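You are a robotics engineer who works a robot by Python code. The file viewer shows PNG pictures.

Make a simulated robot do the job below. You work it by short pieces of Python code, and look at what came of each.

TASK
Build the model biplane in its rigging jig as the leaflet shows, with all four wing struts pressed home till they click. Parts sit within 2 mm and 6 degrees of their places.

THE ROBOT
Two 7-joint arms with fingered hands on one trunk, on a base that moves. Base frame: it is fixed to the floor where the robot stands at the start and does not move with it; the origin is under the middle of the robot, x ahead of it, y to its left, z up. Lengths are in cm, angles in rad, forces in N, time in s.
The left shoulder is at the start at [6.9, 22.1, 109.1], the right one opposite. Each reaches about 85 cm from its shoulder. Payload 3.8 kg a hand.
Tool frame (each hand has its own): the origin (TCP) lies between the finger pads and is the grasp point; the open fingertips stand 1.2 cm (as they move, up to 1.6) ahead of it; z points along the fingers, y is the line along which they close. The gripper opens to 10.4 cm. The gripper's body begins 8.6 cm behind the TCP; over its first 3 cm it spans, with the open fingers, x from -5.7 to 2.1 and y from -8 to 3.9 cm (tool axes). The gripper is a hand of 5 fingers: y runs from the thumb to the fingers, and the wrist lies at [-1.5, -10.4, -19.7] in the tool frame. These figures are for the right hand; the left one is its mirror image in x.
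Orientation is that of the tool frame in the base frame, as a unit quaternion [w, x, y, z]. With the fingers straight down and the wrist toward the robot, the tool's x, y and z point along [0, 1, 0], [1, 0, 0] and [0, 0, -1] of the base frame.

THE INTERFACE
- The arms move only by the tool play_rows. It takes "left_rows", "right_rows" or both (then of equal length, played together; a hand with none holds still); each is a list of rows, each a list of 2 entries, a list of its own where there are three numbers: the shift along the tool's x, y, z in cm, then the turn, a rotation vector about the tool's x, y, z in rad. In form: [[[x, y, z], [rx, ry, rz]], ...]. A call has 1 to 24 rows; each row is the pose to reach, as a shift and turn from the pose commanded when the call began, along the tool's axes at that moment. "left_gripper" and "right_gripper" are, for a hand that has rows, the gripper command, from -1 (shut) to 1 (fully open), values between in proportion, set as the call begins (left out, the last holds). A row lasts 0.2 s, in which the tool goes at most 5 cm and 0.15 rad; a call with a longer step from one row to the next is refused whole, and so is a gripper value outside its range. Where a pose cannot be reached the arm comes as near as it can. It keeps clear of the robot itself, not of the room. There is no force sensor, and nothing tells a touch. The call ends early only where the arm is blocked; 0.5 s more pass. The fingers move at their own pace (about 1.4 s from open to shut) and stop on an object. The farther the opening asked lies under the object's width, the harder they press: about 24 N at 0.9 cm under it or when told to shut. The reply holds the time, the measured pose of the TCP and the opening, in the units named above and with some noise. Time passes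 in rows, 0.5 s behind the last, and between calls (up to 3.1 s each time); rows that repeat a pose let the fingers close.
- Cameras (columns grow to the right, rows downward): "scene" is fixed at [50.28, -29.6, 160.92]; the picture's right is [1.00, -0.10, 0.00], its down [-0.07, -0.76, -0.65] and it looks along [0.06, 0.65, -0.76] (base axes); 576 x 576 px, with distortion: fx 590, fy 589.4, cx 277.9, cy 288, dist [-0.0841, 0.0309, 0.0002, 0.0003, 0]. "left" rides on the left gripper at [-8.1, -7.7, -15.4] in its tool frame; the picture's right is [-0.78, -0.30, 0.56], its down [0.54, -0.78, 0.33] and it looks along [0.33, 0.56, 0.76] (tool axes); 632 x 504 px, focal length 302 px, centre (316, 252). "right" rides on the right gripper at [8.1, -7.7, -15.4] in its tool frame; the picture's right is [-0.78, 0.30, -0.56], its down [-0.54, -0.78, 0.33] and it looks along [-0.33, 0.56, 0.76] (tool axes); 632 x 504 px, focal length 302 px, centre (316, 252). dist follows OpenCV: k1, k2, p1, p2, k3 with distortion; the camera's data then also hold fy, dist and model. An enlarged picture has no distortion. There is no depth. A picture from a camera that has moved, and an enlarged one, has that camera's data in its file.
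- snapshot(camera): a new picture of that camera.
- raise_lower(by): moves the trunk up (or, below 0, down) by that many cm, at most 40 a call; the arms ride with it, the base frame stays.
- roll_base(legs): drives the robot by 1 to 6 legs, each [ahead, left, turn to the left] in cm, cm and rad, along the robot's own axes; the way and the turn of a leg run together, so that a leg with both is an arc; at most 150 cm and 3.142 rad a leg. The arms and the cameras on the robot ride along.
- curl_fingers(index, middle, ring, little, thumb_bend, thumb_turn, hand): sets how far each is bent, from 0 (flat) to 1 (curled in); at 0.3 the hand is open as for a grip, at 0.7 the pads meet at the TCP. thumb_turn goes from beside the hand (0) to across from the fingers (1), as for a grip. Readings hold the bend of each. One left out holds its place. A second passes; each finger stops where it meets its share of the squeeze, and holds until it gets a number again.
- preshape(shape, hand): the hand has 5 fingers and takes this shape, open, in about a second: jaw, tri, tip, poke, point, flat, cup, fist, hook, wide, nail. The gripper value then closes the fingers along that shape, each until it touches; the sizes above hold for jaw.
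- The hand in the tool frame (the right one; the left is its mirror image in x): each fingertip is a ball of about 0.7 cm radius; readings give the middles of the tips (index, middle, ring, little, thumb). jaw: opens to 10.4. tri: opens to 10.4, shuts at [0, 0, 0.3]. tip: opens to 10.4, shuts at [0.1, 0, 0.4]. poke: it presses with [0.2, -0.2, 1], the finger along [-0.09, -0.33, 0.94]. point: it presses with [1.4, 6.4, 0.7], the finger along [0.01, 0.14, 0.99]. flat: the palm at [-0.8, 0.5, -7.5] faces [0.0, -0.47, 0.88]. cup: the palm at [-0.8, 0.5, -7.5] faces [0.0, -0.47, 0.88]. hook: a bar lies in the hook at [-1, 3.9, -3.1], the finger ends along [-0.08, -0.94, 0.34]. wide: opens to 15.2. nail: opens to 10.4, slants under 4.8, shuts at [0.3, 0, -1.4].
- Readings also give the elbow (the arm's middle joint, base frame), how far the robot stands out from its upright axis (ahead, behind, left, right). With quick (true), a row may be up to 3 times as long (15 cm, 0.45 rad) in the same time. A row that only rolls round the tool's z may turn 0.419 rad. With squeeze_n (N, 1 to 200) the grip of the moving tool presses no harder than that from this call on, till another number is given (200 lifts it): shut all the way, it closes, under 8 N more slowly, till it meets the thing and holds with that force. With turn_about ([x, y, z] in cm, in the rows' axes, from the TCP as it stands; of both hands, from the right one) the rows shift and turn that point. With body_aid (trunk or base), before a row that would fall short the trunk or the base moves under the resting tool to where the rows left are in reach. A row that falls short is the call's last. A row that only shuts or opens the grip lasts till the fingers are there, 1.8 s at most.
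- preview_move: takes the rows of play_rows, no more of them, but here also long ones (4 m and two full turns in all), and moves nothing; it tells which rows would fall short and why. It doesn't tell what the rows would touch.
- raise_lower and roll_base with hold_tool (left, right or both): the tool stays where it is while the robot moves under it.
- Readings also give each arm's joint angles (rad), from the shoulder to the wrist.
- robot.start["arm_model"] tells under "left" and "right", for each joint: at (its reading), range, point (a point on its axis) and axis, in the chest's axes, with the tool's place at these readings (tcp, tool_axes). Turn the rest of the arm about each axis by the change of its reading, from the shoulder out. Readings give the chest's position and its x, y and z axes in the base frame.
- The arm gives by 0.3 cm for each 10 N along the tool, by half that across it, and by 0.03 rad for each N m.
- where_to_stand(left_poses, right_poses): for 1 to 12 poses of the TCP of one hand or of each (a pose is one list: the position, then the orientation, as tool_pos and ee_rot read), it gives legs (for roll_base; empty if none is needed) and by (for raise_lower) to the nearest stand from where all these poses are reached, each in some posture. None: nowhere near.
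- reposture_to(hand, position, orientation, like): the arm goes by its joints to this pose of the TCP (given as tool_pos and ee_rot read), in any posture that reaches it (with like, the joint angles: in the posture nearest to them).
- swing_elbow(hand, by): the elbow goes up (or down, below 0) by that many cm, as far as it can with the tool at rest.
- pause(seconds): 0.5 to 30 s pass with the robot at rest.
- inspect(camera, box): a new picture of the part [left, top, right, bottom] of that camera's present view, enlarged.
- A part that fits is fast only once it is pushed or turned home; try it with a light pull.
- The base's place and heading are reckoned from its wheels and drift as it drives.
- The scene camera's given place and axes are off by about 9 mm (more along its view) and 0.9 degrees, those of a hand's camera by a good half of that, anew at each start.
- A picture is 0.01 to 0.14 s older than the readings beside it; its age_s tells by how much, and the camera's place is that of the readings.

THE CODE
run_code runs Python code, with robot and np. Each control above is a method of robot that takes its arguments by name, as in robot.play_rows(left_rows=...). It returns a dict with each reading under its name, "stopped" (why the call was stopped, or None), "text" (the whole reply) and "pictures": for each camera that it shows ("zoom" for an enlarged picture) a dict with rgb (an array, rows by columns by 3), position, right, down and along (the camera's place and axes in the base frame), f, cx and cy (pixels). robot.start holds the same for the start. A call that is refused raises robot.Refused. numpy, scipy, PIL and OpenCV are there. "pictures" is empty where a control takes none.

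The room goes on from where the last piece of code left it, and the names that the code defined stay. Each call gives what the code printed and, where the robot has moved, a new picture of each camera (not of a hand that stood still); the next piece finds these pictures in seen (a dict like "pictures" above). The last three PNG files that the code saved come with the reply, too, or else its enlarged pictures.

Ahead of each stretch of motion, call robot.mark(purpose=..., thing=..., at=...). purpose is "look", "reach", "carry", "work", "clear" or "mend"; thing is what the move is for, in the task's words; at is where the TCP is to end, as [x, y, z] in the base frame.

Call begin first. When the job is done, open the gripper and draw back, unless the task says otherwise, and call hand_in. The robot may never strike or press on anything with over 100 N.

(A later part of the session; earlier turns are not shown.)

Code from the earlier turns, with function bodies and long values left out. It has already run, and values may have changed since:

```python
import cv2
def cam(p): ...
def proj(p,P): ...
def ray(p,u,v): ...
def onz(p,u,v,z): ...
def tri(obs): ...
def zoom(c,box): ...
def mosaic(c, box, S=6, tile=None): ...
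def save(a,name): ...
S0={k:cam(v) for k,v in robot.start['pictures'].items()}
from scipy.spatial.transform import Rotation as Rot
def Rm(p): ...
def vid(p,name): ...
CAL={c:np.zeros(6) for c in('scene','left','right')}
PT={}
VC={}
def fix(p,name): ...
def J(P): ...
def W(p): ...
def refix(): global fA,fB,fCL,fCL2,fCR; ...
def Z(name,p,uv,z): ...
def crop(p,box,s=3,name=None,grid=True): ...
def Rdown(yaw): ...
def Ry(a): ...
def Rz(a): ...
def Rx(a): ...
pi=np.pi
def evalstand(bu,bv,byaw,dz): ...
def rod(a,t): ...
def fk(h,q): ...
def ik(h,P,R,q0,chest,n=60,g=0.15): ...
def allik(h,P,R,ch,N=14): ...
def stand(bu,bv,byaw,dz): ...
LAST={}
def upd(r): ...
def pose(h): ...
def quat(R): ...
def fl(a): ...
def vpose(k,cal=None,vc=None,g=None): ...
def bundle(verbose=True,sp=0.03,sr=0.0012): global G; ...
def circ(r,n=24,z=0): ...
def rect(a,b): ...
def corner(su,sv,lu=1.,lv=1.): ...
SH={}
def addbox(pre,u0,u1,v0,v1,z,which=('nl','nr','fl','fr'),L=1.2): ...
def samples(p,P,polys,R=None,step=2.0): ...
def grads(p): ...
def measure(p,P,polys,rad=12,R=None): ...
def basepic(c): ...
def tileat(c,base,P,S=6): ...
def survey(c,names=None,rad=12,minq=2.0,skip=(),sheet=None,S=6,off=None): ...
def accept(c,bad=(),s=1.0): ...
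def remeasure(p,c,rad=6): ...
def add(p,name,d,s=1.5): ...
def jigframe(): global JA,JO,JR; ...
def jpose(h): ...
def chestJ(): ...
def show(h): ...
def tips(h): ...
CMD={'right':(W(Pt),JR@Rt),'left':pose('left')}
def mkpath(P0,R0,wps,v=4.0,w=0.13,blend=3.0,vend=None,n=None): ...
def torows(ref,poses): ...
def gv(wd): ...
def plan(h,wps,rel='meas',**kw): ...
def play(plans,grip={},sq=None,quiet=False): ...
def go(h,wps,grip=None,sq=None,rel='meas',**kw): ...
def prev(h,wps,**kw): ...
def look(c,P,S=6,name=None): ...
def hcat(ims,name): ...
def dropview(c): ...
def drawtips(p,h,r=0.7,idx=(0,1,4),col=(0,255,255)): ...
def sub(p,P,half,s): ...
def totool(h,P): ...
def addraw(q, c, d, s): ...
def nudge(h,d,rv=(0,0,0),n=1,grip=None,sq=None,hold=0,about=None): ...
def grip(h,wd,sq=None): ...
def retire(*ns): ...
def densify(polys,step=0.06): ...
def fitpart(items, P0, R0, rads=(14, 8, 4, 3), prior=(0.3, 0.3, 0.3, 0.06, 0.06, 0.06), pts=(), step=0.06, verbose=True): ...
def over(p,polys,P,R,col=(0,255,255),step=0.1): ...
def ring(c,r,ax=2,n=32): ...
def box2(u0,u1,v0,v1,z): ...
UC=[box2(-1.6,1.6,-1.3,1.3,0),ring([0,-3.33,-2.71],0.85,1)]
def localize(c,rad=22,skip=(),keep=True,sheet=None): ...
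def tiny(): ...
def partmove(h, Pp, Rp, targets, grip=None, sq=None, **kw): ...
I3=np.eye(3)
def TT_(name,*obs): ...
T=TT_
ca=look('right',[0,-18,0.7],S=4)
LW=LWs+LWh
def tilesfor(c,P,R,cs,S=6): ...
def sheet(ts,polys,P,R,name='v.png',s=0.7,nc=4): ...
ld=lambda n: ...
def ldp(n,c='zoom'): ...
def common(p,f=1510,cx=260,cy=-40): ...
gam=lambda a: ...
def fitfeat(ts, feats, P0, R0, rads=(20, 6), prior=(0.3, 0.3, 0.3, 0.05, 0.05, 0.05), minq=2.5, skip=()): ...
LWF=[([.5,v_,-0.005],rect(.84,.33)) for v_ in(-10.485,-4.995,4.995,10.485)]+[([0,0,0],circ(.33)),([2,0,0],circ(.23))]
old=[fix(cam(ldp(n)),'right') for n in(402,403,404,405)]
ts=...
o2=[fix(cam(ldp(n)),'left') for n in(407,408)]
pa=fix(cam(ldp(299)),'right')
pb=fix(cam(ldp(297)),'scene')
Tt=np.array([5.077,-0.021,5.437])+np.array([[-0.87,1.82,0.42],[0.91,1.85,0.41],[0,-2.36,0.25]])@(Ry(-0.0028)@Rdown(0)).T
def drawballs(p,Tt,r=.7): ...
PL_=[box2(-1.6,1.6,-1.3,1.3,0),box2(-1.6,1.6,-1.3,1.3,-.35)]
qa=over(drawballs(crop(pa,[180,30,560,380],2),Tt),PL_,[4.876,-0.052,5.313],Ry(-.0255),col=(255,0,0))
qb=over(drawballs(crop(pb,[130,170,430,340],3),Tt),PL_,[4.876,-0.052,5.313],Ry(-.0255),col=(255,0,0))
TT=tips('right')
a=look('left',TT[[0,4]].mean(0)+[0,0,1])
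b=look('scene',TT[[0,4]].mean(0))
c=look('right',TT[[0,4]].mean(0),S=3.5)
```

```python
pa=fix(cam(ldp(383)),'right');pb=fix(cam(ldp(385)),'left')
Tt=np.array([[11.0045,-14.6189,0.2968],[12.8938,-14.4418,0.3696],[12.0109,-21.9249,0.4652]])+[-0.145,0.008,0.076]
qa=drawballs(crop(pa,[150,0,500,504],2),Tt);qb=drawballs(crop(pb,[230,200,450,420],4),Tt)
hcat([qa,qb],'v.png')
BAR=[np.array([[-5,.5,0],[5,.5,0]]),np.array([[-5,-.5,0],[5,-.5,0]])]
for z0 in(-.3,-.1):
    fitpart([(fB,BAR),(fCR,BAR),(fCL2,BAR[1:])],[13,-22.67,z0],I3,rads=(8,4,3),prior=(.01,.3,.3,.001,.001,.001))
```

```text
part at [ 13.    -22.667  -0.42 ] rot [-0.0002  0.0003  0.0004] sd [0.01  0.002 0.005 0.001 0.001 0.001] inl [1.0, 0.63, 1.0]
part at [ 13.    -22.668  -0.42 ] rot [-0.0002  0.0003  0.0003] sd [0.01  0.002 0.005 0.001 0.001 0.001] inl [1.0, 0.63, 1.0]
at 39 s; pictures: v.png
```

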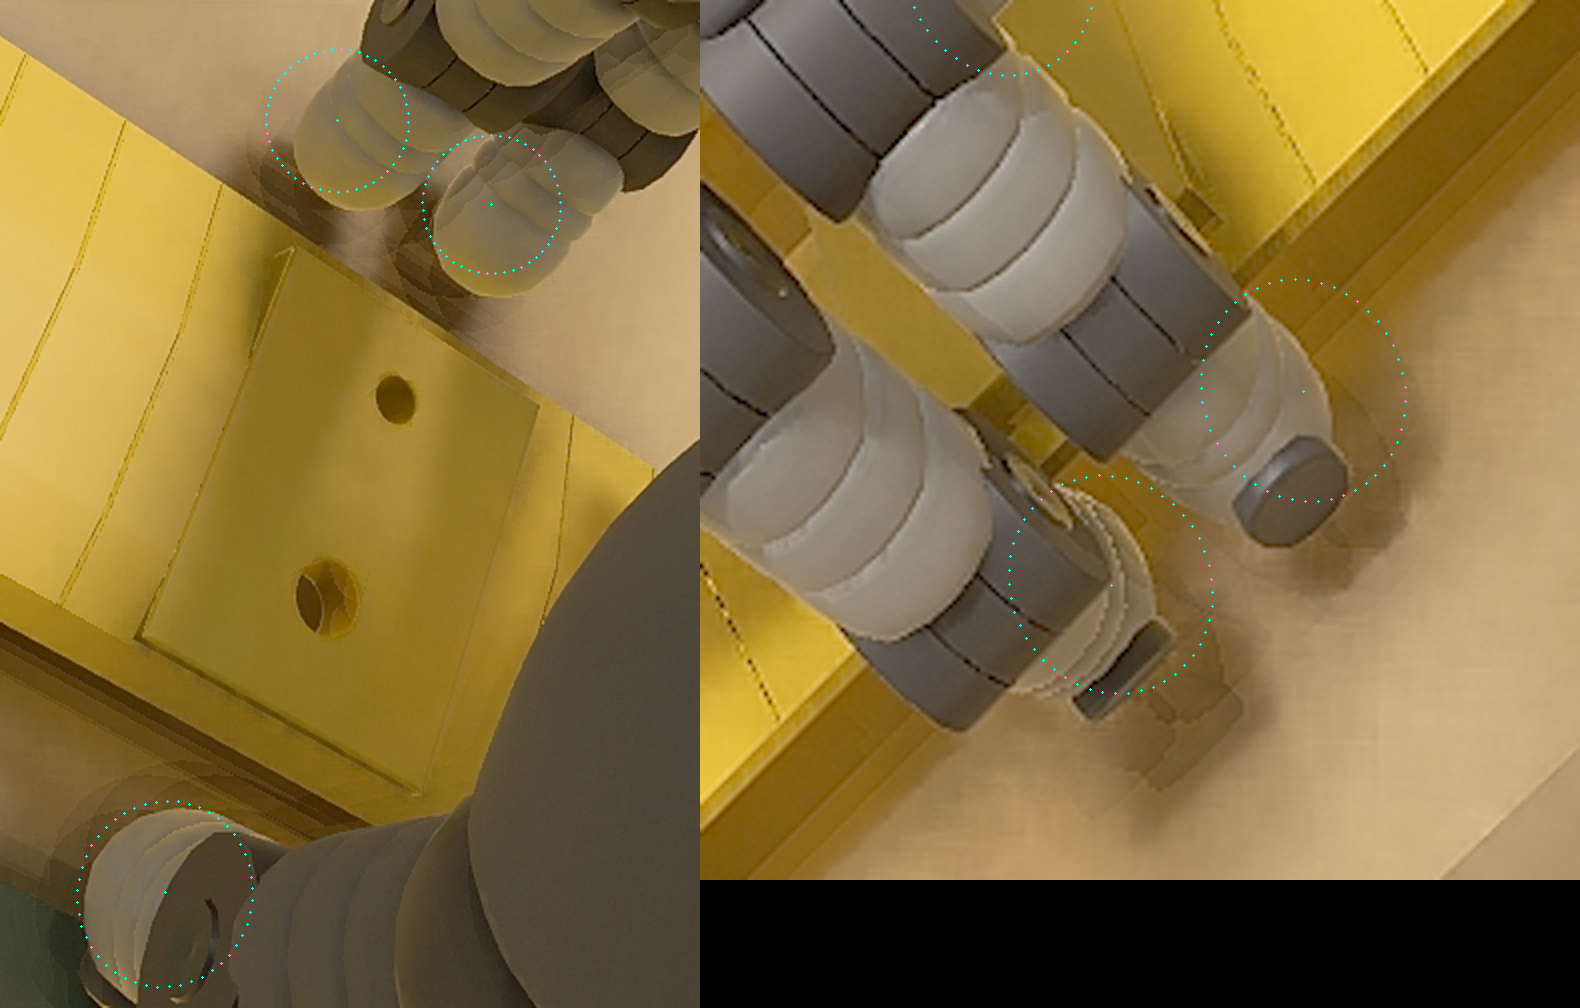

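```python
T('index',qa,(361,144),qb,(1232-700+22,420-12));T('middle',qa,(499,232),qb,(1055-700+22,595-12));print(Tt)
print(VC.get(vid(cam(ldp(383)),'right')),VC.get(vid(cam(ldp(385)),'left')))
bundle();refix();tiny()
```

```text
index [ 11.19 -14.73   0.46] e 0.03; middle [ 12.95 -14.68   0.48] e 0.03; [[ 10.8595 -14.6109   0.3728]
 [ 12.7488 -14.4338   0.4456]
 [ 11.8659 -21.9169   0.5412]]
[-0.0664 -0.0935 -0.1048  0.0008  0.0002  0.0012] None
rms 0.48 bad []
scene [ 0.6503 -0.3125 -1.682  -0.0066  0.0083 -0.004 ] sd [0.0865 0.0943 0.0783 0.0009 0.0009 0.0007]
left [ 0.2176 -0.3451 -0.4451  0.0013  0.0051  0.0068] sd [0.0363 0.0297 0.048  0.0007 0.0006 0.0007]
right [ 0.0876 -0.1767 -0.0173 -0.0104  0.004  -0.0036] sd [0.0382 0.029  0.0485 0.0007 0.0006 0.0007]
G [-0.0911 -0.0263 -0.0027] JO [40.8754 27.0302 82.761 ] 0.3176541707606006 last vc [array([ 0.0377,  0.0186, -0.0031,  0.001 ,  0.0016, -0.    ]), array([ 0.0279,  0.0203,  0.0008,  0.0005, -0.0002, -0.0012])]
at 39 s; pictures: t.png
```

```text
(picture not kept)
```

```python
MLOG={'left':[],'right':[]}
def logmount(h,p,P,R): MLOG[h].append((R.T@(p['position']-P),R.T@Rm(p)))
for h in('left','right'):
    q=robot.start[h+'_ee_rot'];logmount(h,S0[h],np.array(robot.start[h+'_tool_pos']),Rot.from_quat([q[1],q[2],q[3],q[0]]).as_matrix());logmount(h,basepic(h),*pose(h))
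_upd=upd
def upd(r):
    _upd(r)
    for h in('left','right'):
        if h in (r.get('pictures') or {}): logmount(h,cam(r['pictures'][h]),*pose(h))
    return r
def mount(h):
    Mx=np.diag([-1,1,1.]);ts_=[];Rs=[]
    for g in MLOG:
        for t,R in MLOG[g]:
            ts_.append(t if g==h else Mx@t);Rs.append(R if g==h else Mx@R@Mx)
    return np.clip(np.mean(ts_,0),np.array([8.05 if h=='right' else -8.15,-7.75,-15.45]),np.array([8.15 if h=='right' else -8.05,-7.65,-15.35])),Rot.from_matrix(Rs).mean().as_matrix()
def vtool(h,p=None,nominal=False):
    p=p or basepic(h);k=vid(p,h);t,Rc=mount(h)
    pc,Rw_=vpose(k,vc=np.zeros(6) if nominal else None);c=CAL[h]
    R=Rw_@(Rc@Rot.from_rotvec(c[3:]).as_matrix()).T;P=pc-R@(t+Rc@c[:3])
    return J(P),JR.T@R
print([np.round(t,2).tolist() for h in MLOG for t,R in MLOG[h]],mount('right'))
for n in(383,402):
    for nom in(True,False):
        P,R=vtool('right',cam(ldp(n)),nom);print(n,nom,P.round(3),R[:,2].round(4),(P+np.array([[.85,3.6,.42],[-.88,3.6,.4]])@R.T).round(2).tolist())
print(vtool('right')[0],vtool('right',nominal=True)[0],J(CMD['right'][0]),jpose('right')[0]);tiny()
```

```text
[[-8.2, -7.72, -15.57], [-8.13, -7.71, -15.52], [8.02, -7.71, -15.51], [8.19, -7.79, -15.43]] (array([  8.1359,  -7.7325, -15.45  ]), array([[-0.7767, -0.5346, -0.3333],
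       [ 0.2967, -0.7771,  0.5551],
       [-0.5557,  0.3322,  0.7621]]))
383 True [ 12.257 -18.205   0.855] [ 0.0029 -0.0023 -1.    ] [[11.4, -14.61, 0.42], [13.13, -14.6, 0.45]]
383 False [ 12.168 -18.254   0.867] [ 0.0017 -0.0018 -1.    ] [[11.31, -14.66, 0.44], [13.04, -14.65, 0.46]]
402 True [ 12.183 -18.272   0.711] [ 0.0025 -0.0024 -1.    ] [[11.32, -14.68, 0.28], [13.05, -14.67, 0.3]]
402 False [ 12.175 -18.223   0.718] [ 0.0027 -0.0019 -1.    ] [[11.32, -14.63, 0.29], [13.05, -14.62, 0.31]]
[ 7.4262 -7.095   9.0399] [ 7.4202 -7.0677  9.0301] [ 7.5021 -7.0051  9.0124] [ 7.4838 -7.0925  9.039 ]
at 39 s; pictures: t.png
```

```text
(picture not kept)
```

```python
robot.mark(purpose='mend',thing='lower wing',at=fl(W([12.31,-18.45,0.66])))
upd(robot.preshape(shape='tri',hand='right'))
yw=1.6108
ref,ps=plan('right',[([12.31,-18.45,7],Rdown(yw)),([12.31,-18.45,0.68],Rdown(yw))],rel='cmd',v=3,w=0.14,blend=2)
r=play({'right':(ref,ps+[ps[-1]])},{'right':5.9})
localize('right');P,R=vtool('right');print(P,(P+np.array(LAST['right_fingertips'])[[0,1,4]]@R.T).round(2))
look('right',[12.3,-18.5,0.7],S=3.5,name='v.png')
```

```text
right J [ 12.161 -18.609   0.849] yaw 1.6091 z [-0.0023 -0.0017 -1.    ] w 5.85 q [1.227, 0.745, -1.241, 1.127, 1.908, -1.278, -1.389] t 43.5
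   rows 15 meas-cmd [-0.149 -0.159  0.169] [-0.0017  0.0023 -0.0017]
right located on 24 of 34 rms 0.5 TCP off [-0.049  0.152 -0.032] rot [-0.0007 -0.0001  0.    ] TP_nl TP_nr TP_fl TP_fr PL_nl PL_nr PL_fl PL_fr PR_nl PR_fl Hfl Hfr JNL JFL LBnl LBnr LBfl LBfr CFfl CFfr CNnl CNnr uw2 uw3
[ 12.2983 -18.4236   0.807 ] [[ 11.36 -14.72   0.42]
 [ 13.09 -14.74   0.34]
 [ 12.45 -22.09   0.56]]
at 43 s; pictures: scene, right, v.png
```

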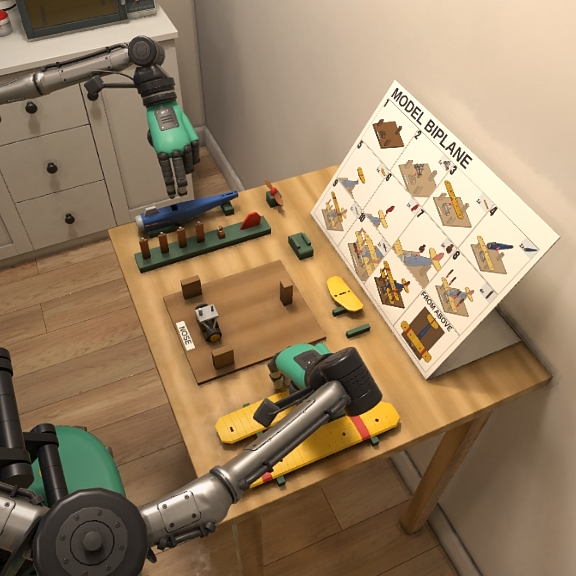

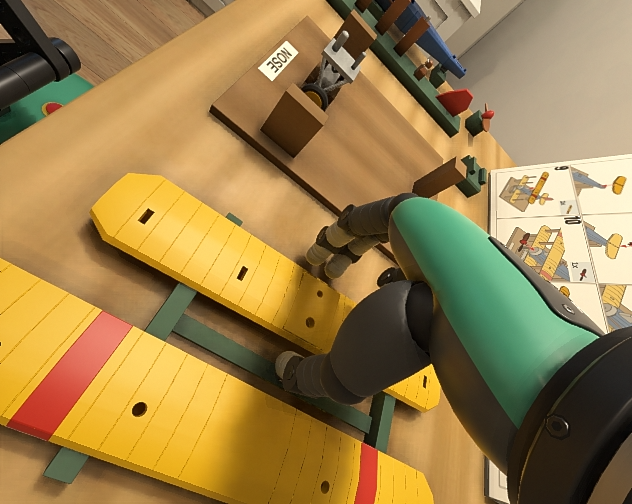

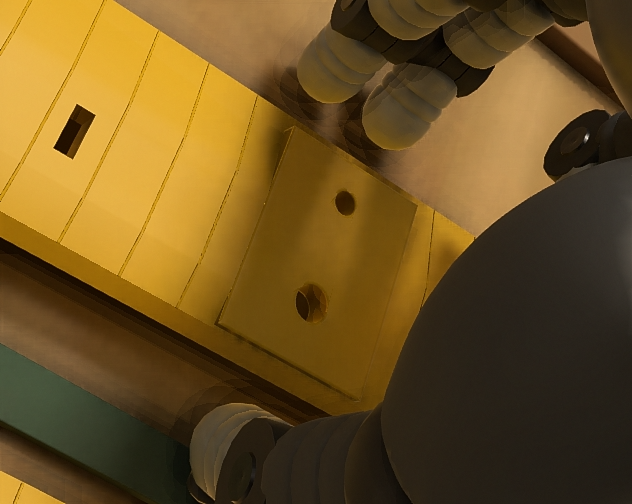

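```python
def vt(h,**k):
    localize(h,**k);P,R=vtool(h);print('   vision TCP',P.round(3),'z',R[:,2].round(4),'tips',(P+np.array(LAST[h+'_fingertips'])[[0,1,4]]@R.T).round(2).tolist());return P,R
_loc=localize
import io,contextlib
def localize(c,**k):
    b=io.StringIO()
    with contextlib.redirect_stdout(b): _loc(c,**k)
    print(b.getvalue().split('TCP off')[0].strip(),end='; ')
nudge('right',[0,0,-0.24],hold=1)
vt('right')
grip('right',3.9,5)
vt('right');localize('left')
def wingfit(F,P,R,cs=('right','left','scene'),**k):
    global ts
    ts=[]
    for c in cs:
        ts+=tilesfor(c,P,R,{'scene':[[.5,7,0],[.5,-7,0]],'left':[[.5,-8,0],[.5,8,0],[.5,0,0]],'right':[[.5,10.5,0],[.5,5,0],[1,0,0],[.5,-10.5,0]]}[c])
    return fitfeat(ts,F,P,R,**k)
Pw,Rw=wingfit(LWF,[12.35,-19.47,1.0],Rz(1.611),cs=('right','left'),rads=(20,8),minq=2)
sheet(ts[:4],LW,Pw,Rw)
```

```text
right J [ 12.164 -18.568   0.819] yaw 1.6091 z [-0.0006 -0.004  -1.    ] w 5.87 q [1.227, 0.742, -1.241, 1.124, 1.904, -1.278, -1.389] t 44.0
   rows 2 meas-cmd [-0.147 -0.119  0.379] [-0.004   0.0006 -0.0017]
right located on 23 of 33 rms 0.49;    vision TCP [ 12.274 -18.413   0.782] z [ 0.0009 -0.0023 -1.    ] tips [[11.34, -14.71, 0.38], [13.06, -14.73, 0.3], [12.42, -22.08, 0.54]]
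right J [ 12.334 -18.561   0.769] yaw 1.6091 z [ 0.0009 -0.0082 -1.    ] w 4.16 q [1.229, 0.742, -1.241, 1.124, 1.901, -1.279, -1.388] t 45.9
   tips [[0.84, 2.27, 0.24], [-0.9, 2.37, 0.3], [-0.02, -3.39, 0.33]]
right located on 22 of 33 rms 0.48;    vision TCP [ 12.294 -18.582   0.783] z [ 0.0007 -0.0073 -1.    ] tips [[11.37, -16.35, 0.53], [13.1, -16.18, 0.47], [12.44, -21.97, 0.48]]
left located on 28 of 38 rms 0.34; part at [ 12.361 -19.755   1.171] yaw,pitch,roll [ 1.6015 -0.0019  0.0145] sd [0.008 0.024 0.028 0.048 0.003 0.005]
    0.3:9.1 1.2:0.2 3.0:14.6 4.0:0.4 4.1:0.6 4.4:4.6 5.2:0.2 5.3:0.7 6.1:0.6 6.2:0.2
at 46 s; pictures: scene, right, v.png
```

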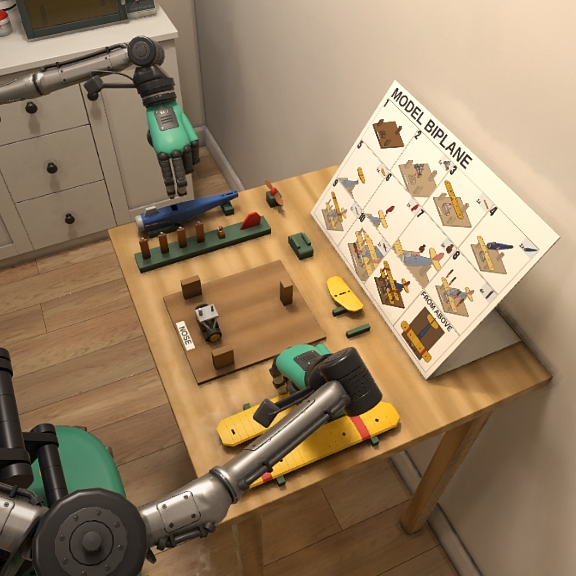

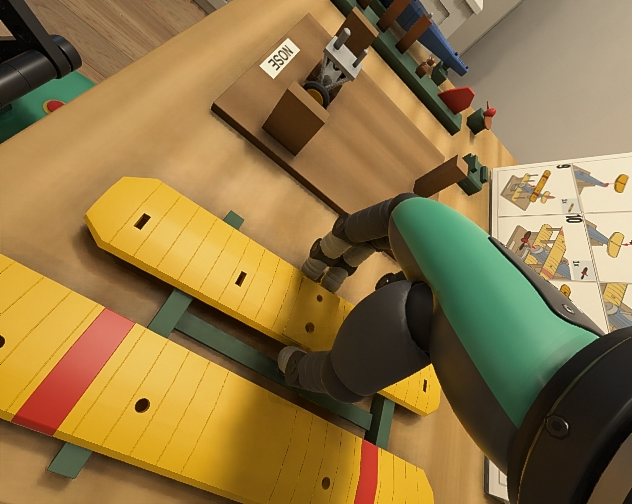

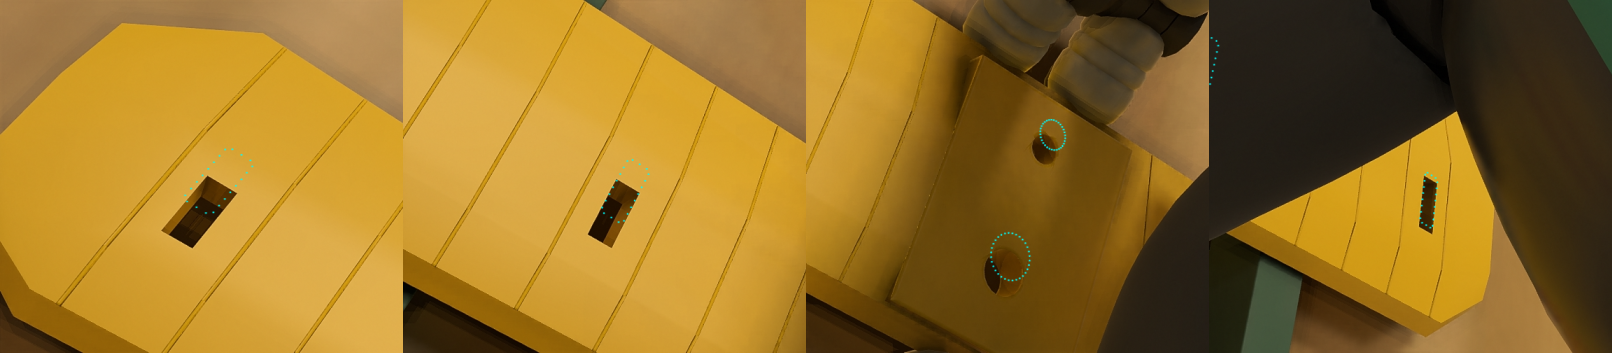

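```python
Pw,Rw=fitfeat(ts,LWF,[12.36,-19.98,1.02],Rz(1.625),rads=(20,8),minq=1.8)
P,R=vtool('right');TT=P+np.array(LAST['right_fingertips'])[[0,1,4]]@R.T
print('tips in wing frame',((TT-Pw)@Rw).round(2))
EDG=[np.array([[-1.42,-11,-.44],[-1.42,11,-.44]]),np.array([[3.18,-11,-.49],[3.18,11,-.49]])]
a=look('right',TT[:2].mean(0));b=look('right',TT[2]);c=look('left',TT[:2].mean(0))
hcat([over(drawballs(x,TT),EDG+LW,Pw,Rw,col=(255,0,0)) for x in(a,b,crop(c,[160,120,470,370],2))],'v.png')
```

```text
part at [ 12.409 -19.973   1.075] yaw,pitch,roll [1.616  0.0061 0.0078] sd [0.005 0.005 0.011 0.011 0.001 0.001]
    0.3:1.0 1.2:0.2 2.4:0.2 2.5:0.1 3.0:0.1 4.0:0.1 4.1:0.1 4.4:4.4 5.2:0.3 5.3:0.5 6.1:0.2 6.2:0.3 6.4:3.0
tips in wing frame [[ 3.67  0.87 -0.53]
 [ 3.76 -0.87 -0.58]
 [-1.99  0.05 -0.61]]
at 46 s; pictures: v.png
```

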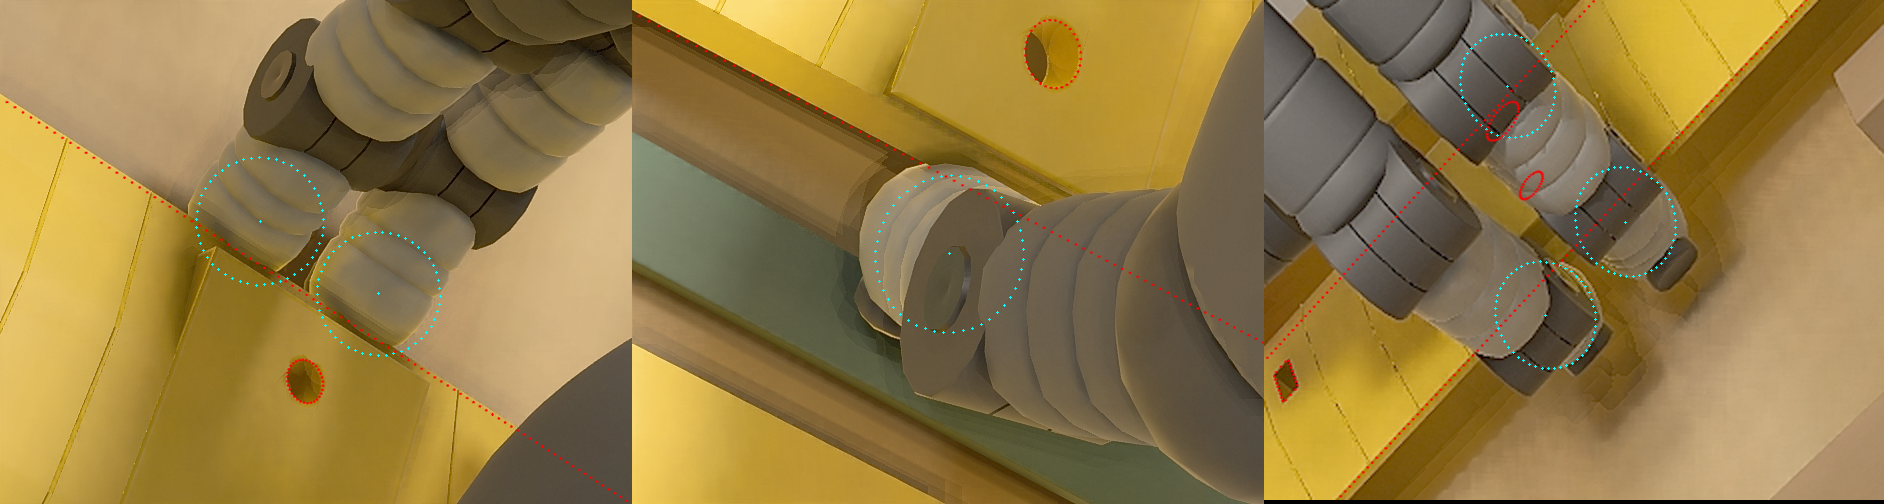

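```python
def inhand(h,Pp,Rp):
    P,R=vtool(h);return R.T@(Pp-P),R.T@Rp
def predict(h,rel):
    P,R=vtool(h);return P+R@rel[0],R@rel[1]
rel=inhand('right',Pw,Rw)
nudge('right',[0,0,1.5],n=3,hold=1)
P,R=vt('right');localize('left')
Pw,Rw=wingfit(LWF,*predict('right',rel),cs=('right','left'),rads=(30,8),minq=1.8)
TT=P+np.array(LAST['right_fingertips'])[[0,1,4]]@R.T
print('tips in wing frame',((TT-Pw)@Rw).round(2).tolist(),'rel',rel[0].round(2),inhand('right',Pw,Rw)[0].round(2))
sheet(ts,LW,Pw,Rw,s=.5,nc=7)
```

```text
right J [ 12.359 -18.454   1.889] yaw 1.6091 z [-0.002   0.0003 -1.    ] w 4.09 q [1.237, 0.754, -1.229, 1.145, 1.904, -1.295, -1.37] t 47.2
   rows 4 meas-cmd [ 0.047  0.008 -0.051] [ 0.0003  0.002  -0.0017]
right located on 26 of 34 rms 0.57;    vision TCP [ 12.277 -18.494   1.929] z [-0.0012  0.0009 -1.    ] tips [[11.42, -16.16, 1.69], [13.09, -16.02, 1.5], [12.32, -21.89, 1.58]]
left located on 27 of 38 rms 0.34; part at [ 12.359 -19.839   2.194] yaw,pitch,roll [1.6109 0.0077 0.0131] sd [0.006 0.006 0.011 0.011 0.001 0.001]
    0.3:1.4 1.2:0.3 2.4:0.3 2.5:0.1 3.0:0.3 4.0:0.3 4.1:0.2 4.4:3.8 5.2:0.2 5.3:0.3 6.1:0.2 6.2:0.2
tips in wing frame [[3.72, 0.79, -0.48], [3.79, -0.89, -0.65], [-2.05, 0.12, -0.64]] rel [-0.06 -1.4  -0.28] [-0.03 -1.35 -0.27]
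at 47 s; pictures: scene, right
```

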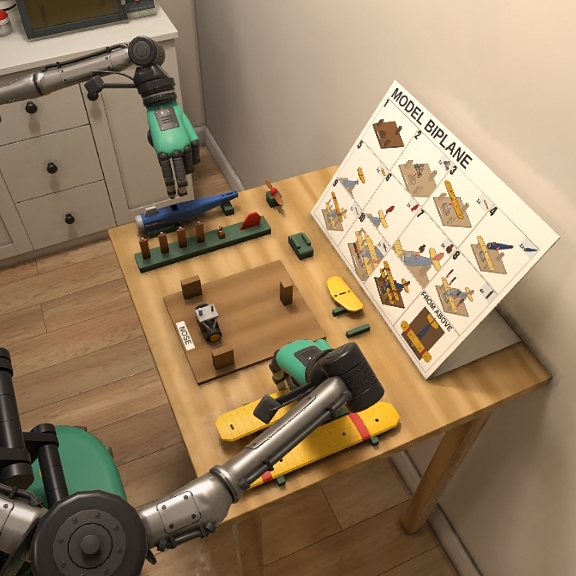

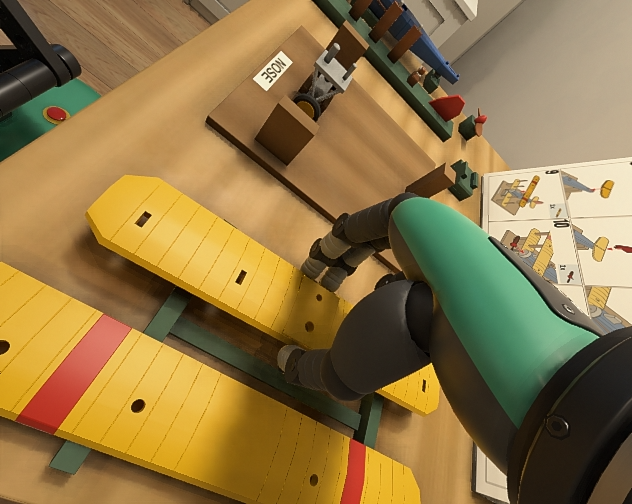

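```python
rel=inhand('right',Pw,Rw)
def toolfor(rel,Pp,Rp):
    R=Rp@rel[1].T;return np.array(Pp,float)-R@rel[0],R
def gohold(h,wps,hold=1,grip=None,sq=None,**kw):
    kw.setdefault('rel','cmd');ref,ps=plan(h,wps,**kw);return play({h:(ref,ps+[ps[-1]]*hold)},{h:grip},sq)
robot.mark(purpose='carry',thing='lower wing',at=fl(W([5.5,0.06,4.3])))
wp=[toolfor(rel,[12.2,-19.3,8.3],Rz(1.55)),toolfor(rel,[4.16,0.07,8.6],I3),toolfor(rel,[4.16,0.07,6.55],I3)]
r=gohold('right',wp,v=2.4,w=0.11,blend=2.0)
P,R=vt('right');localize('left')
Pw,Rw=wingfit(LWF,*predict('right',rel),rads=(30,8),minq=1.8)
print('rel',inhand('right',Pw,Rw)[0].round(2))
sheet(ts,LW,Pw,Rw,s=.6,nc=5)
```

```text
right J [5.532 0.002 6.169] yaw -0.0038 z [ 0.0054 -0.0109 -0.9999] w 4.06 q [1.264, 0.559, -1.415, 1.955, 0.579, -1.511, 1.367] t 51.4
   rows 20 meas-cmd [ 0.023 -0.093 -0.126] [ 0.001   0.0032 -0.0023]
right located on 18 of 36 rms 0.34;    vision TCP [ 5.47  -0.021  6.258] z [ 0.005  -0.0139 -0.9999] tips [[7.84, 0.87, 5.88], [7.91, -0.82, 5.85], [2.29, 0.05, 5.9]]
left located on 17 of 38 rms 0.26; part at [ 4.166 -0.035  6.664] yaw,pitch,roll [-0.0056  0.0411  0.0162] sd [0.006 0.006 0.01  0.001 0.01  0.001]
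    0.3:0.7 1.2:2.5 2.4:3.7 2.5:4.1 3.0:5.5 4.0:0.3 4.1:0.4 4.4:0.5 5.2:1.0 5.3:1.5 5.5:0.4 6.1:0.4 6.2:1.0 6.4:0.5 6.5:0.4 7.3:6.7 7.4:0.6 7.5:4.8 8.0:1.1 8.1:0.8 8.4:0.6 8.5:5.0
rel [-0.02 -1.3  -0.41]
at 51 s; pictures: scene, right, v.png
```

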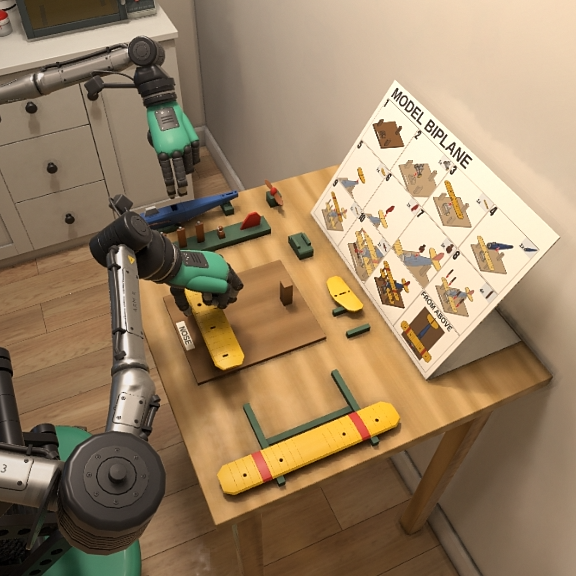

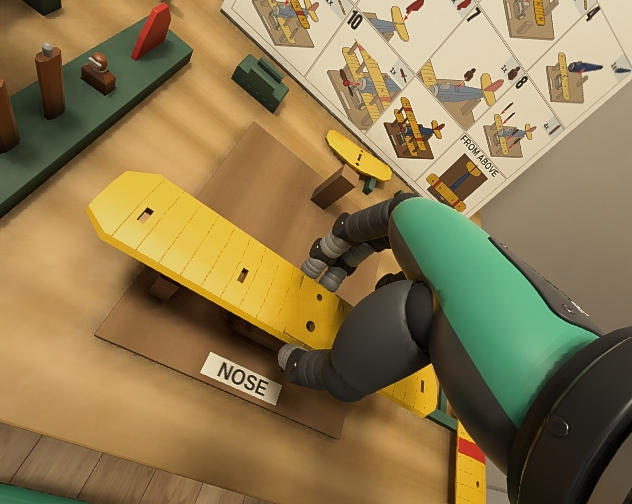

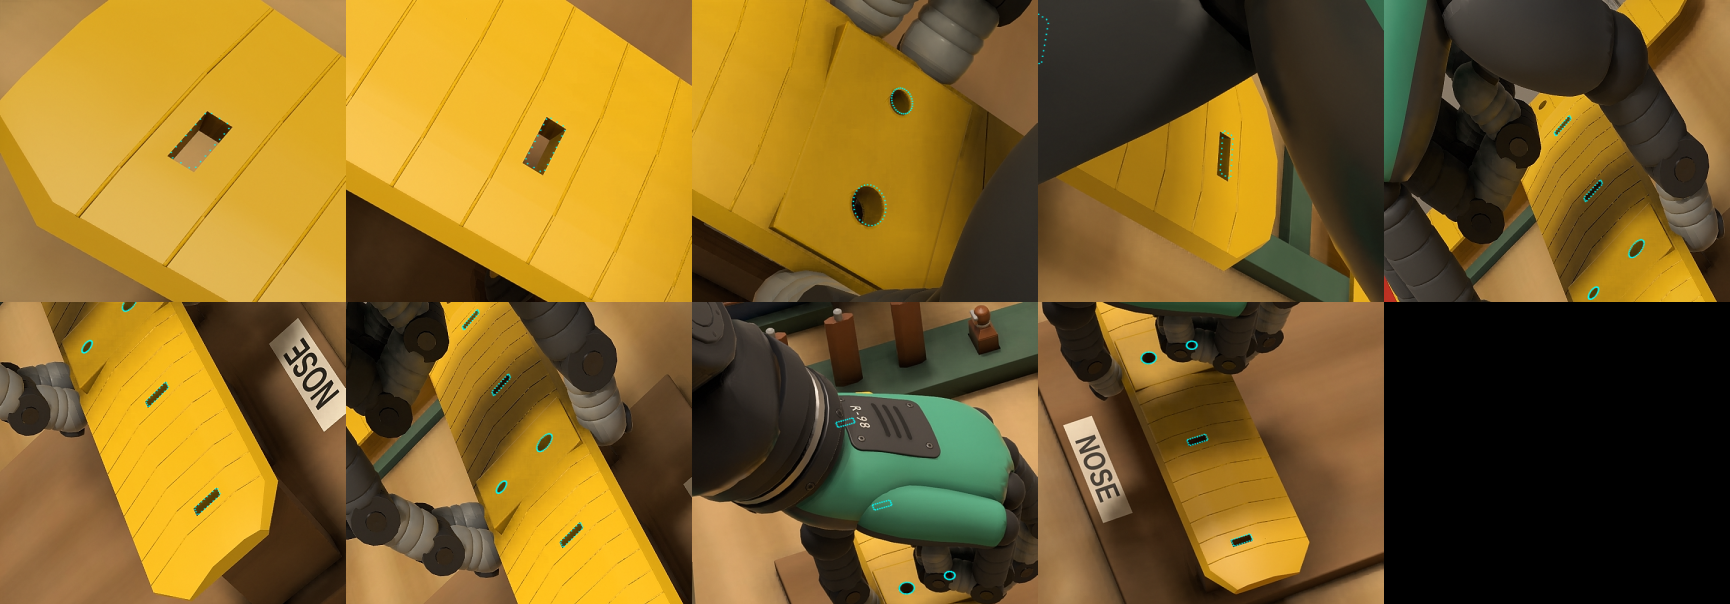

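```python
def pmove(h,Pp,Rp,targets,hold=1,grip=None,sq=None,**kw):
    # relative move: the part (now at Pp,Rp by vision) passes through the targets
    P,R=vtool(h);wps=[]
    for Pt_,Rt_ in targets:
        Q=Rt_@Rp.T;wps.append((W(np.array(Pt_,float)+Q@(P-Pp)),JR@Q@R))
    ref=(W(P),JR@R);ps=mkpath(ref[0],ref[1],wps,**kw)
    return play({h:(ref,ps+[ps[-1]]*hold)},{h:grip},sq)
rel=inhand('right',Pw,Rw)
r=pmove('right',Pw,Rw,[([4.165,0.075,6.3],I3),([4.165,0.075,5.6],I3)],v=0.45,w=0.03,blend=0.15)
P,R=vt('right');localize('left')
Pw,Rw=wingfit(LWF,*predict('right',rel),rads=(20,8),minq=1.8)
print('rel',rel[0].round(2),inhand('right',Pw,Rw)[0].round(2))
sheet([ts[2],ts[6],ts[8]],LW,Pw,Rw,s=.9,nc=5)
```

```text
right J [5.497 0.182 5.199] yaw 0.0041 z [ 0.0467 -0.0303 -0.9984] w 3.27 q [1.25, 0.55, -1.447, 1.955, 0.508, -1.503, 1.382] t 53.1
   rows 6 meas-cmd [-0.031 -0.027 -0.086] [-0.0023  0.003  -0.0009]
right located on 17 of 36 rms 0.4;    vision TCP [5.502 0.152 5.225] z [ 0.0463 -0.031  -0.9984] tips [[7.64, 1.01, 4.94], [7.55, -0.68, 4.96], [2.72, 0.16, 4.89]]
left located on 18 of 38 rms 0.23; part at [4.254 0.338 5.835] yaw,pitch,roll [ 0.001   0.0025 -0.0442] sd [0.015 0.038 0.03  0.006 0.049 0.004]
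    4.4:0.2 5.2:0.3 6.2:0.4 6.4:0.2 6.5:12.0 7.3:1.3
rel [-0.02 -1.3  -0.41] [ 0.17 -1.22 -0.67]
at 53 s; pictures: scene, right, v.png
```

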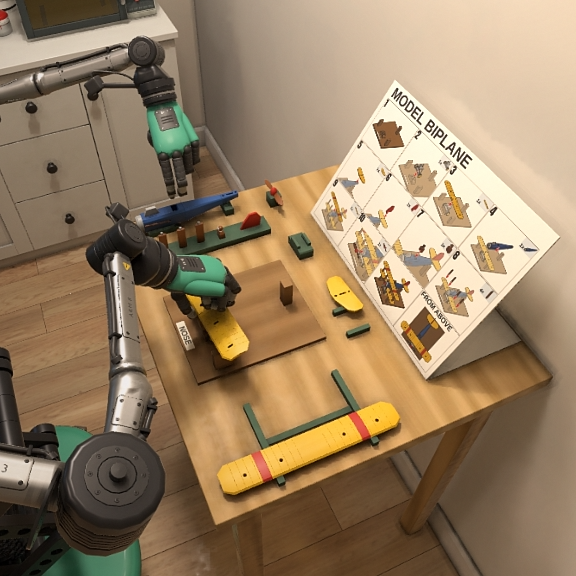

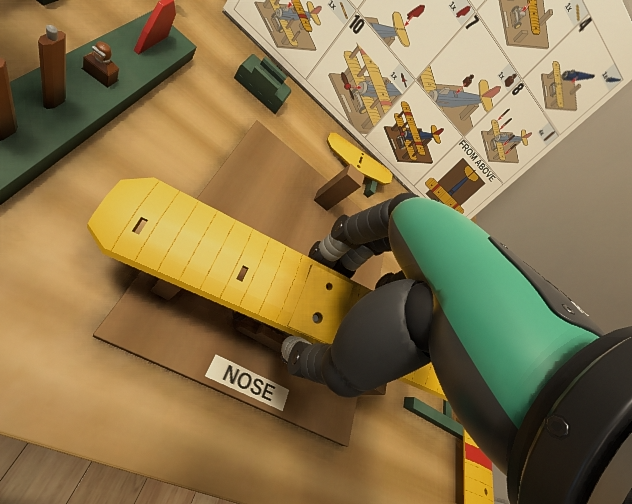

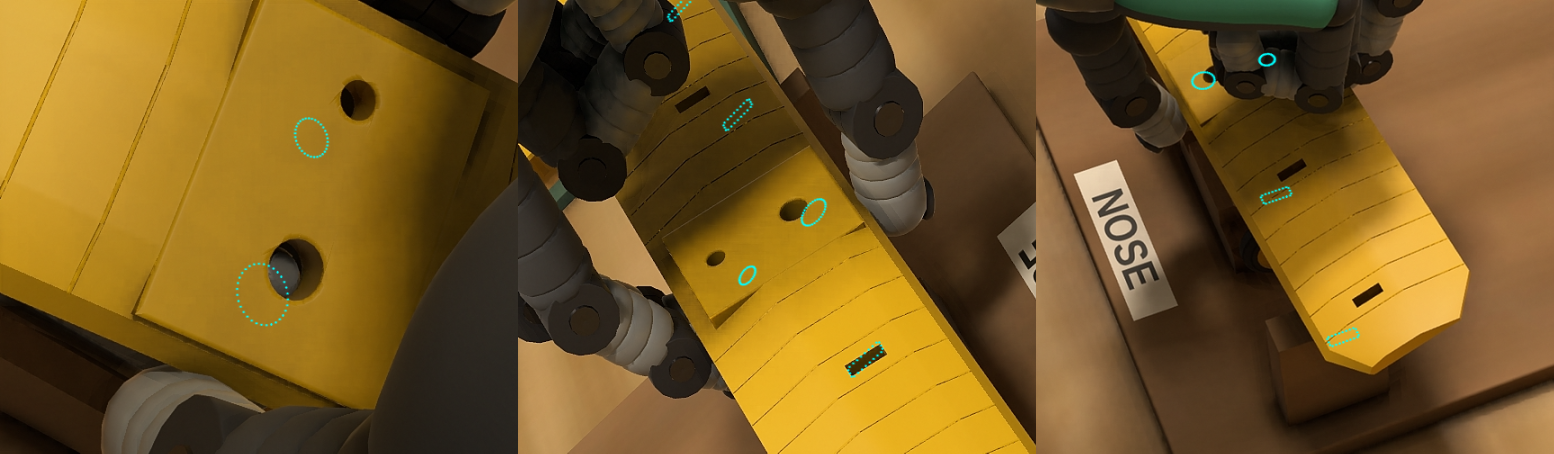

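```python
def fitpts(obs,P0,R0):
    def f(x): return np.concatenate([proj(t,W(P0+x[:3]+Rot.from_rotvec(x[3:]).as_matrix()@R0@np.array(X,float)))[0]-np.array(uv) for t,X,uv in obs]+[x*.1])
    P0=np.array(P0,float);s=least_squares(f,np.zeros(6));R=Rot.from_rotvec(s.x[3:]).as_matrix()@R0
    print('pts fit',(P0+s.x[:3]).round(3),Rot.from_matrix(R).as_euler('ZYX').round(3),'res',np.abs(s.fun).max().round(1));return P0+s.x[:3],R
k=1/.9
Pw,Rw=fitpts([(ts[2],[0,0,0],(296*k,270*k)),(ts[2],[2,0,0],(358*k,100*k)),(ts[6],[0,0,0],(275*k,210*k)),(ts[6],[2,0,0],(198*k,258*k)),(ts[6],[.5,-4.995,0],(174*k,99*k)),(ts[6],[.5,4.995,0],(348*k,359*k)),(ts[8],[.5,-4.995,0],(255*k,170*k)),(ts[8],[.5,-10.485,0],(331*k,295*k))],[4.2,0,6],I3)
Pw,Rw=wingfit(LWF,Pw,Rw,rads=(8,6),minq=1.8)
TT=tips('right')[[0,1,4]];print('tips in wing',((TT-Pw)@Rw).round(2).tolist())
for X in([0,0,-.62],[2,0,-.62],[-1.2,7.7,-.62],[-1.2,8.38,-.62],[-1.2,1.3,-.62]): print(X,(Pw+Rw@X).round(2))
a=look('right',[4.5,0.5,4.5]);b=look('left',[4,3,4.5]);c=look('scene',[4,-2,3.5])
PINS=[ring([4.162,.062,z],.28) for z in(4,5.44)]+[ring([6.162,.067,z],.19) for z in(4,5.44)]
hcat([over(over({**x,'rgb':gam(x['rgb'])},PINS,[0,0,0],I3,col=(255,0,0)),UC,[5.162,.062,3.969],I3) for x in(a,b,c)],'v.png')
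```

```text
pts fit [4.557 0.197 6.123] [ 0.095 -0.267 -0.159] res 1.1
part at [4.561 0.204 6.132] yaw,pitch,roll [ 0.0961 -0.2694 -0.1611] sd [0.006 0.012 0.011 0.002 0.01  0.002]
    0.3:4.6 2.5:0.1 4.1:0.3 4.4:0.2 5.2:0.1 5.3:0.3 5.5:0.2 6.1:0.2 6.2:0.1 6.4:0.2 6.5:0.2 7.4:1.1 8.0:2.1 8.1:0.8 8.4:0.7
tips in wing [[2.71, 0.85, -1.9], [2.46, -0.81, -2.09], [-2.11, 0.28, -0.7]]
[0, 0, -0.62] [4.73 0.12 5.54]
[2, 0, -0.62] [6.65 0.31 6.07]
[-1.2, 7.7, -0.62] [3.18 7.61 4.03]
[-1.2, 8.38, -0.62] [3.14 8.28 3.93]
[-1.2, 1.3, -0.62] [3.51 1.29 5.02]
at 53 s; pictures: v.png
```

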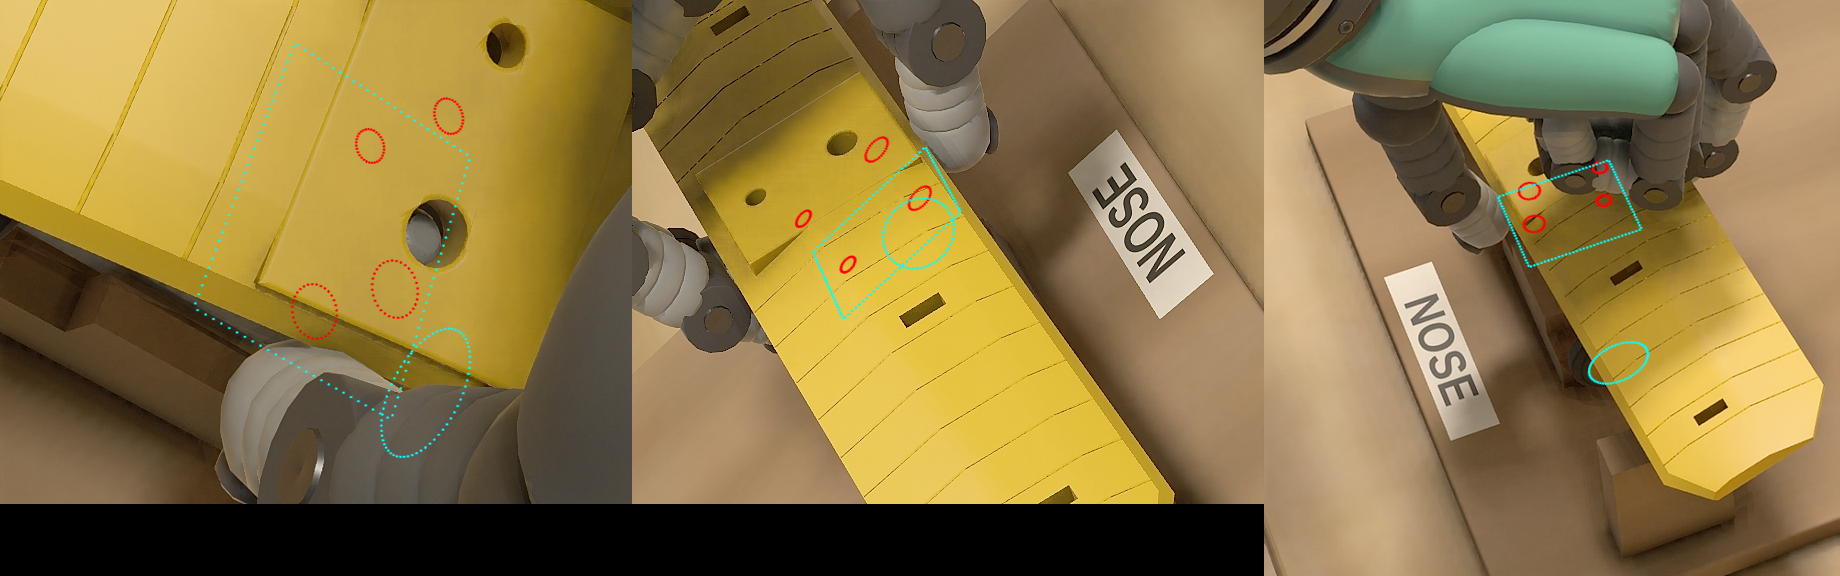

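```python
robot.mark(purpose='mend',thing='lower wing',at=fl(W([4.95,0.06,5.2])))
rel=inhand('right',Pw,Rw)
hb=np.array([0,0,-.62]);Rt=Ry(-0.27)@Rx(-0.02)
r=pmove('right',Pw,Rw,[(Pw+[0,0,.3],Rw),(np.array([4.2,.07,5.9])-Rt@hb,Rt)],v=0.35,w=0.05,blend=0.15)
P,R=vt('right');localize('left')
Pw,Rw=wingfit(LWF,*predict('right',rel),rads=(25,8),minq=1.8)
print('rel',rel[0].round(2),inhand('right',Pw,Rw)[0].round(2),'hole bottom',(Pw+Rw@hb).round(2))
a=look('right',[4.0,0.8,4.5]);b=look('left',[4,1,5]);c=look('scene',[4,-2,3.5])
hcat([over(over(over({**x,'rgb':gam(x['rgb'])},PINS,[0,0,0],I3,col=(255,0,0)),UC,[5.162,.062,3.969],I3),LW,Pw,Rw,col=(0,0,255)) for x in(a,b,c)],'v.png')
```

```text
right J [4.99  0.212 5.709] yaw -0.0555 z [ 0.0425  0.1041 -0.9937] w 3.14 q [1.197, 0.618, -1.393, 2.016, 0.508, -1.442, 1.471] t 54.6
   rows 7 meas-cmd [-0.004  0.056  0.069] [-0.0012  0.0031  0.0038]
right located on 15 of 36 rms 0.19;    vision TCP [4.989 0.109 5.641] z [ 0.0448  0.1011 -0.9939] tips [[7.11, 1.02, 5.38], [6.85, -0.75, 5.24], [2.22, 0.31, 5.33]]
left located on 21 of 38 rms 0.55; part at [ 4.048 -0.026  6.468] yaw,pitch,roll [ 0.0102 -0.2733  0.0154] sd [0.007 0.008 0.013 0.004 0.009 0.002]
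    1.2:0.2 2.4:0.5 2.5:0.4 4.1:1.9 4.4:0.2 5.2:2.5 5.3:8.7 5.5:0.2 6.2:2.4 6.4:0.2 6.5:0.1 7.4:2.6 8.0:3.8 8.1:5.5 8.4:2.6
rel [ 0.03 -0.9  -0.95] [-0.1  -0.9  -0.88] hole bottom [ 4.21 -0.02  5.87]
at 55 s; pictures: scene, right, v.png
```

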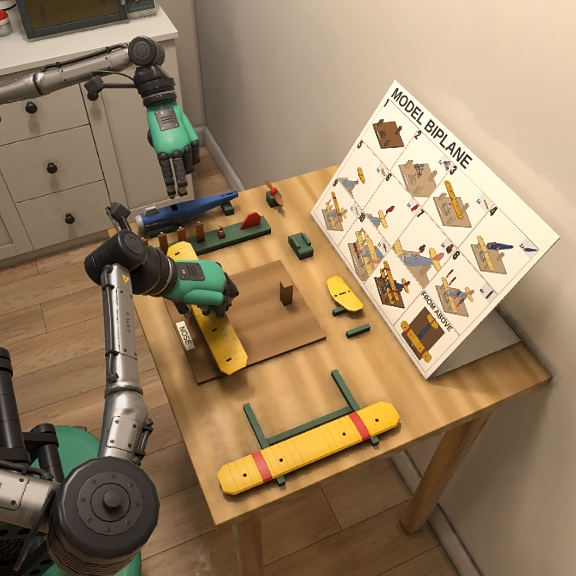

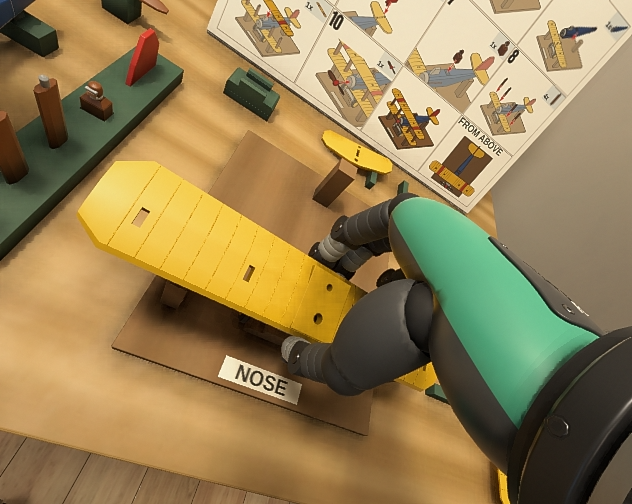

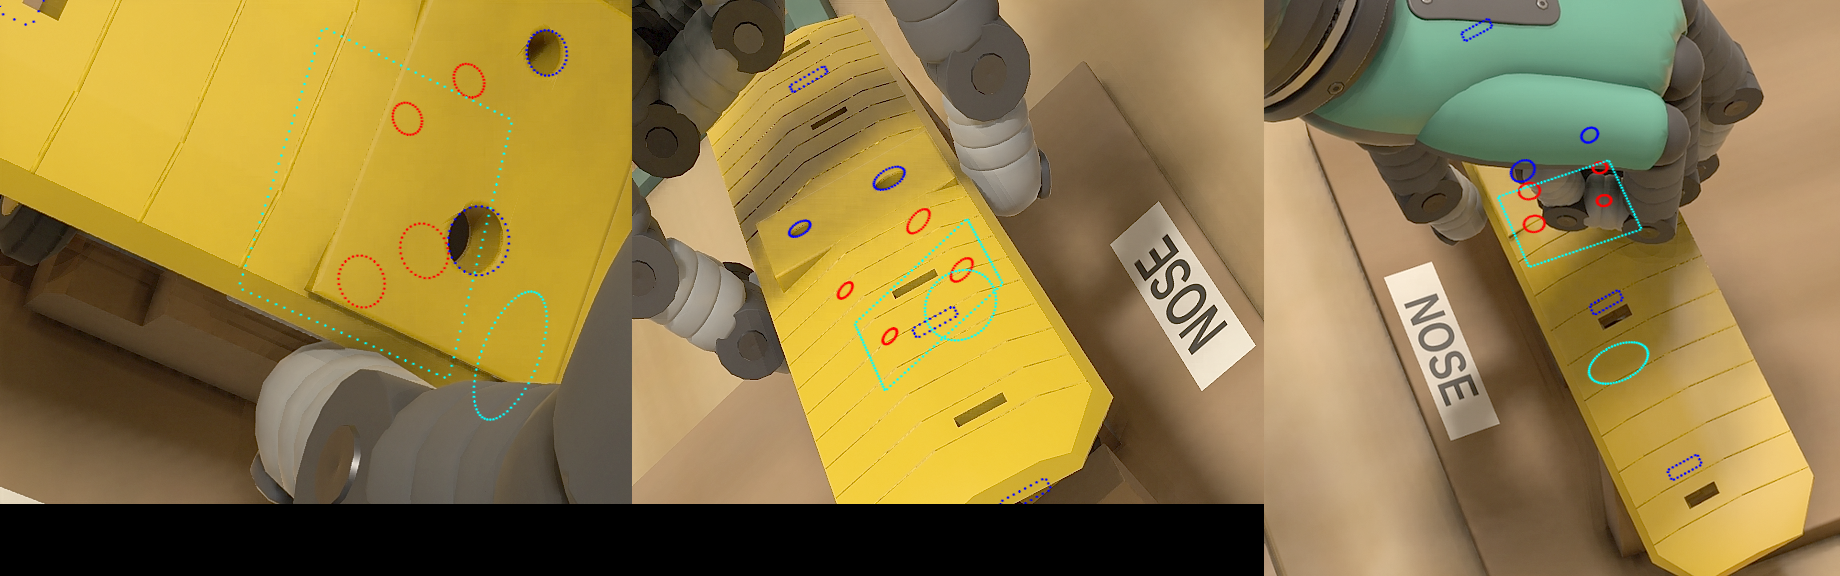

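```python
Pw,Rw=fitpts([(a,[0,0,0],(475,237)),(a,[2,0,0],(546,52)),(b,[0,0,0],(889-632,178)),(b,[2,0,0],(799-632,228)),(b,[.5,-4.995,0],(829-632,118)),(b,[.5,4.995,0],(915-632,283)),(b,[.5,10.485,0],(980-632,410)),(c,[.5,-4.995,0],(1615-1264,316)),(c,[.5,-10.485,0],(1701-1264,495))],Pw,Rw)
Pw,Rw=wingfit(LWF,Pw,Rw,rads=(8,6),minq=1.8)
P,R=vtool('right');TT=P+np.array(LAST['right_fingertips'])[[0,1,4]]@R.T
print('tips in wing',((TT-Pw)@Rw).round(2).tolist(),'hole bottom',(Pw+Rw@hb).round(2));tiny()
```

```text
pts fit [ 4.062 -0.005  6.433] [ 0.001 -0.29   0.186] res 2.1
part at [ 4.06  -0.015  6.428] yaw,pitch,roll [ 0.0027 -0.2778  0.1866] sd [0.005 0.009 0.009 0.001 0.006 0.001]
    2.4:0.5 2.5:0.6 3.0:0.6 4.2:0.2 4.4:0.1 4.5:0.1 5.2:0.2 5.3:0.0 5.4:0.1 5.5:0.0 6.2:0.2 6.4:0.1 6.5:0.0 7.3:1.2 7.4:1.0 8.0:0.6 8.1:0.2 8.4:1.5
tips in wing [[2.65, 0.67, -2.01], [2.36, -1.08, -1.73], [-2.07, 0.23, -0.61]] hole bottom [4.23 0.1  5.84]
at 55 s; pictures: t.png
```

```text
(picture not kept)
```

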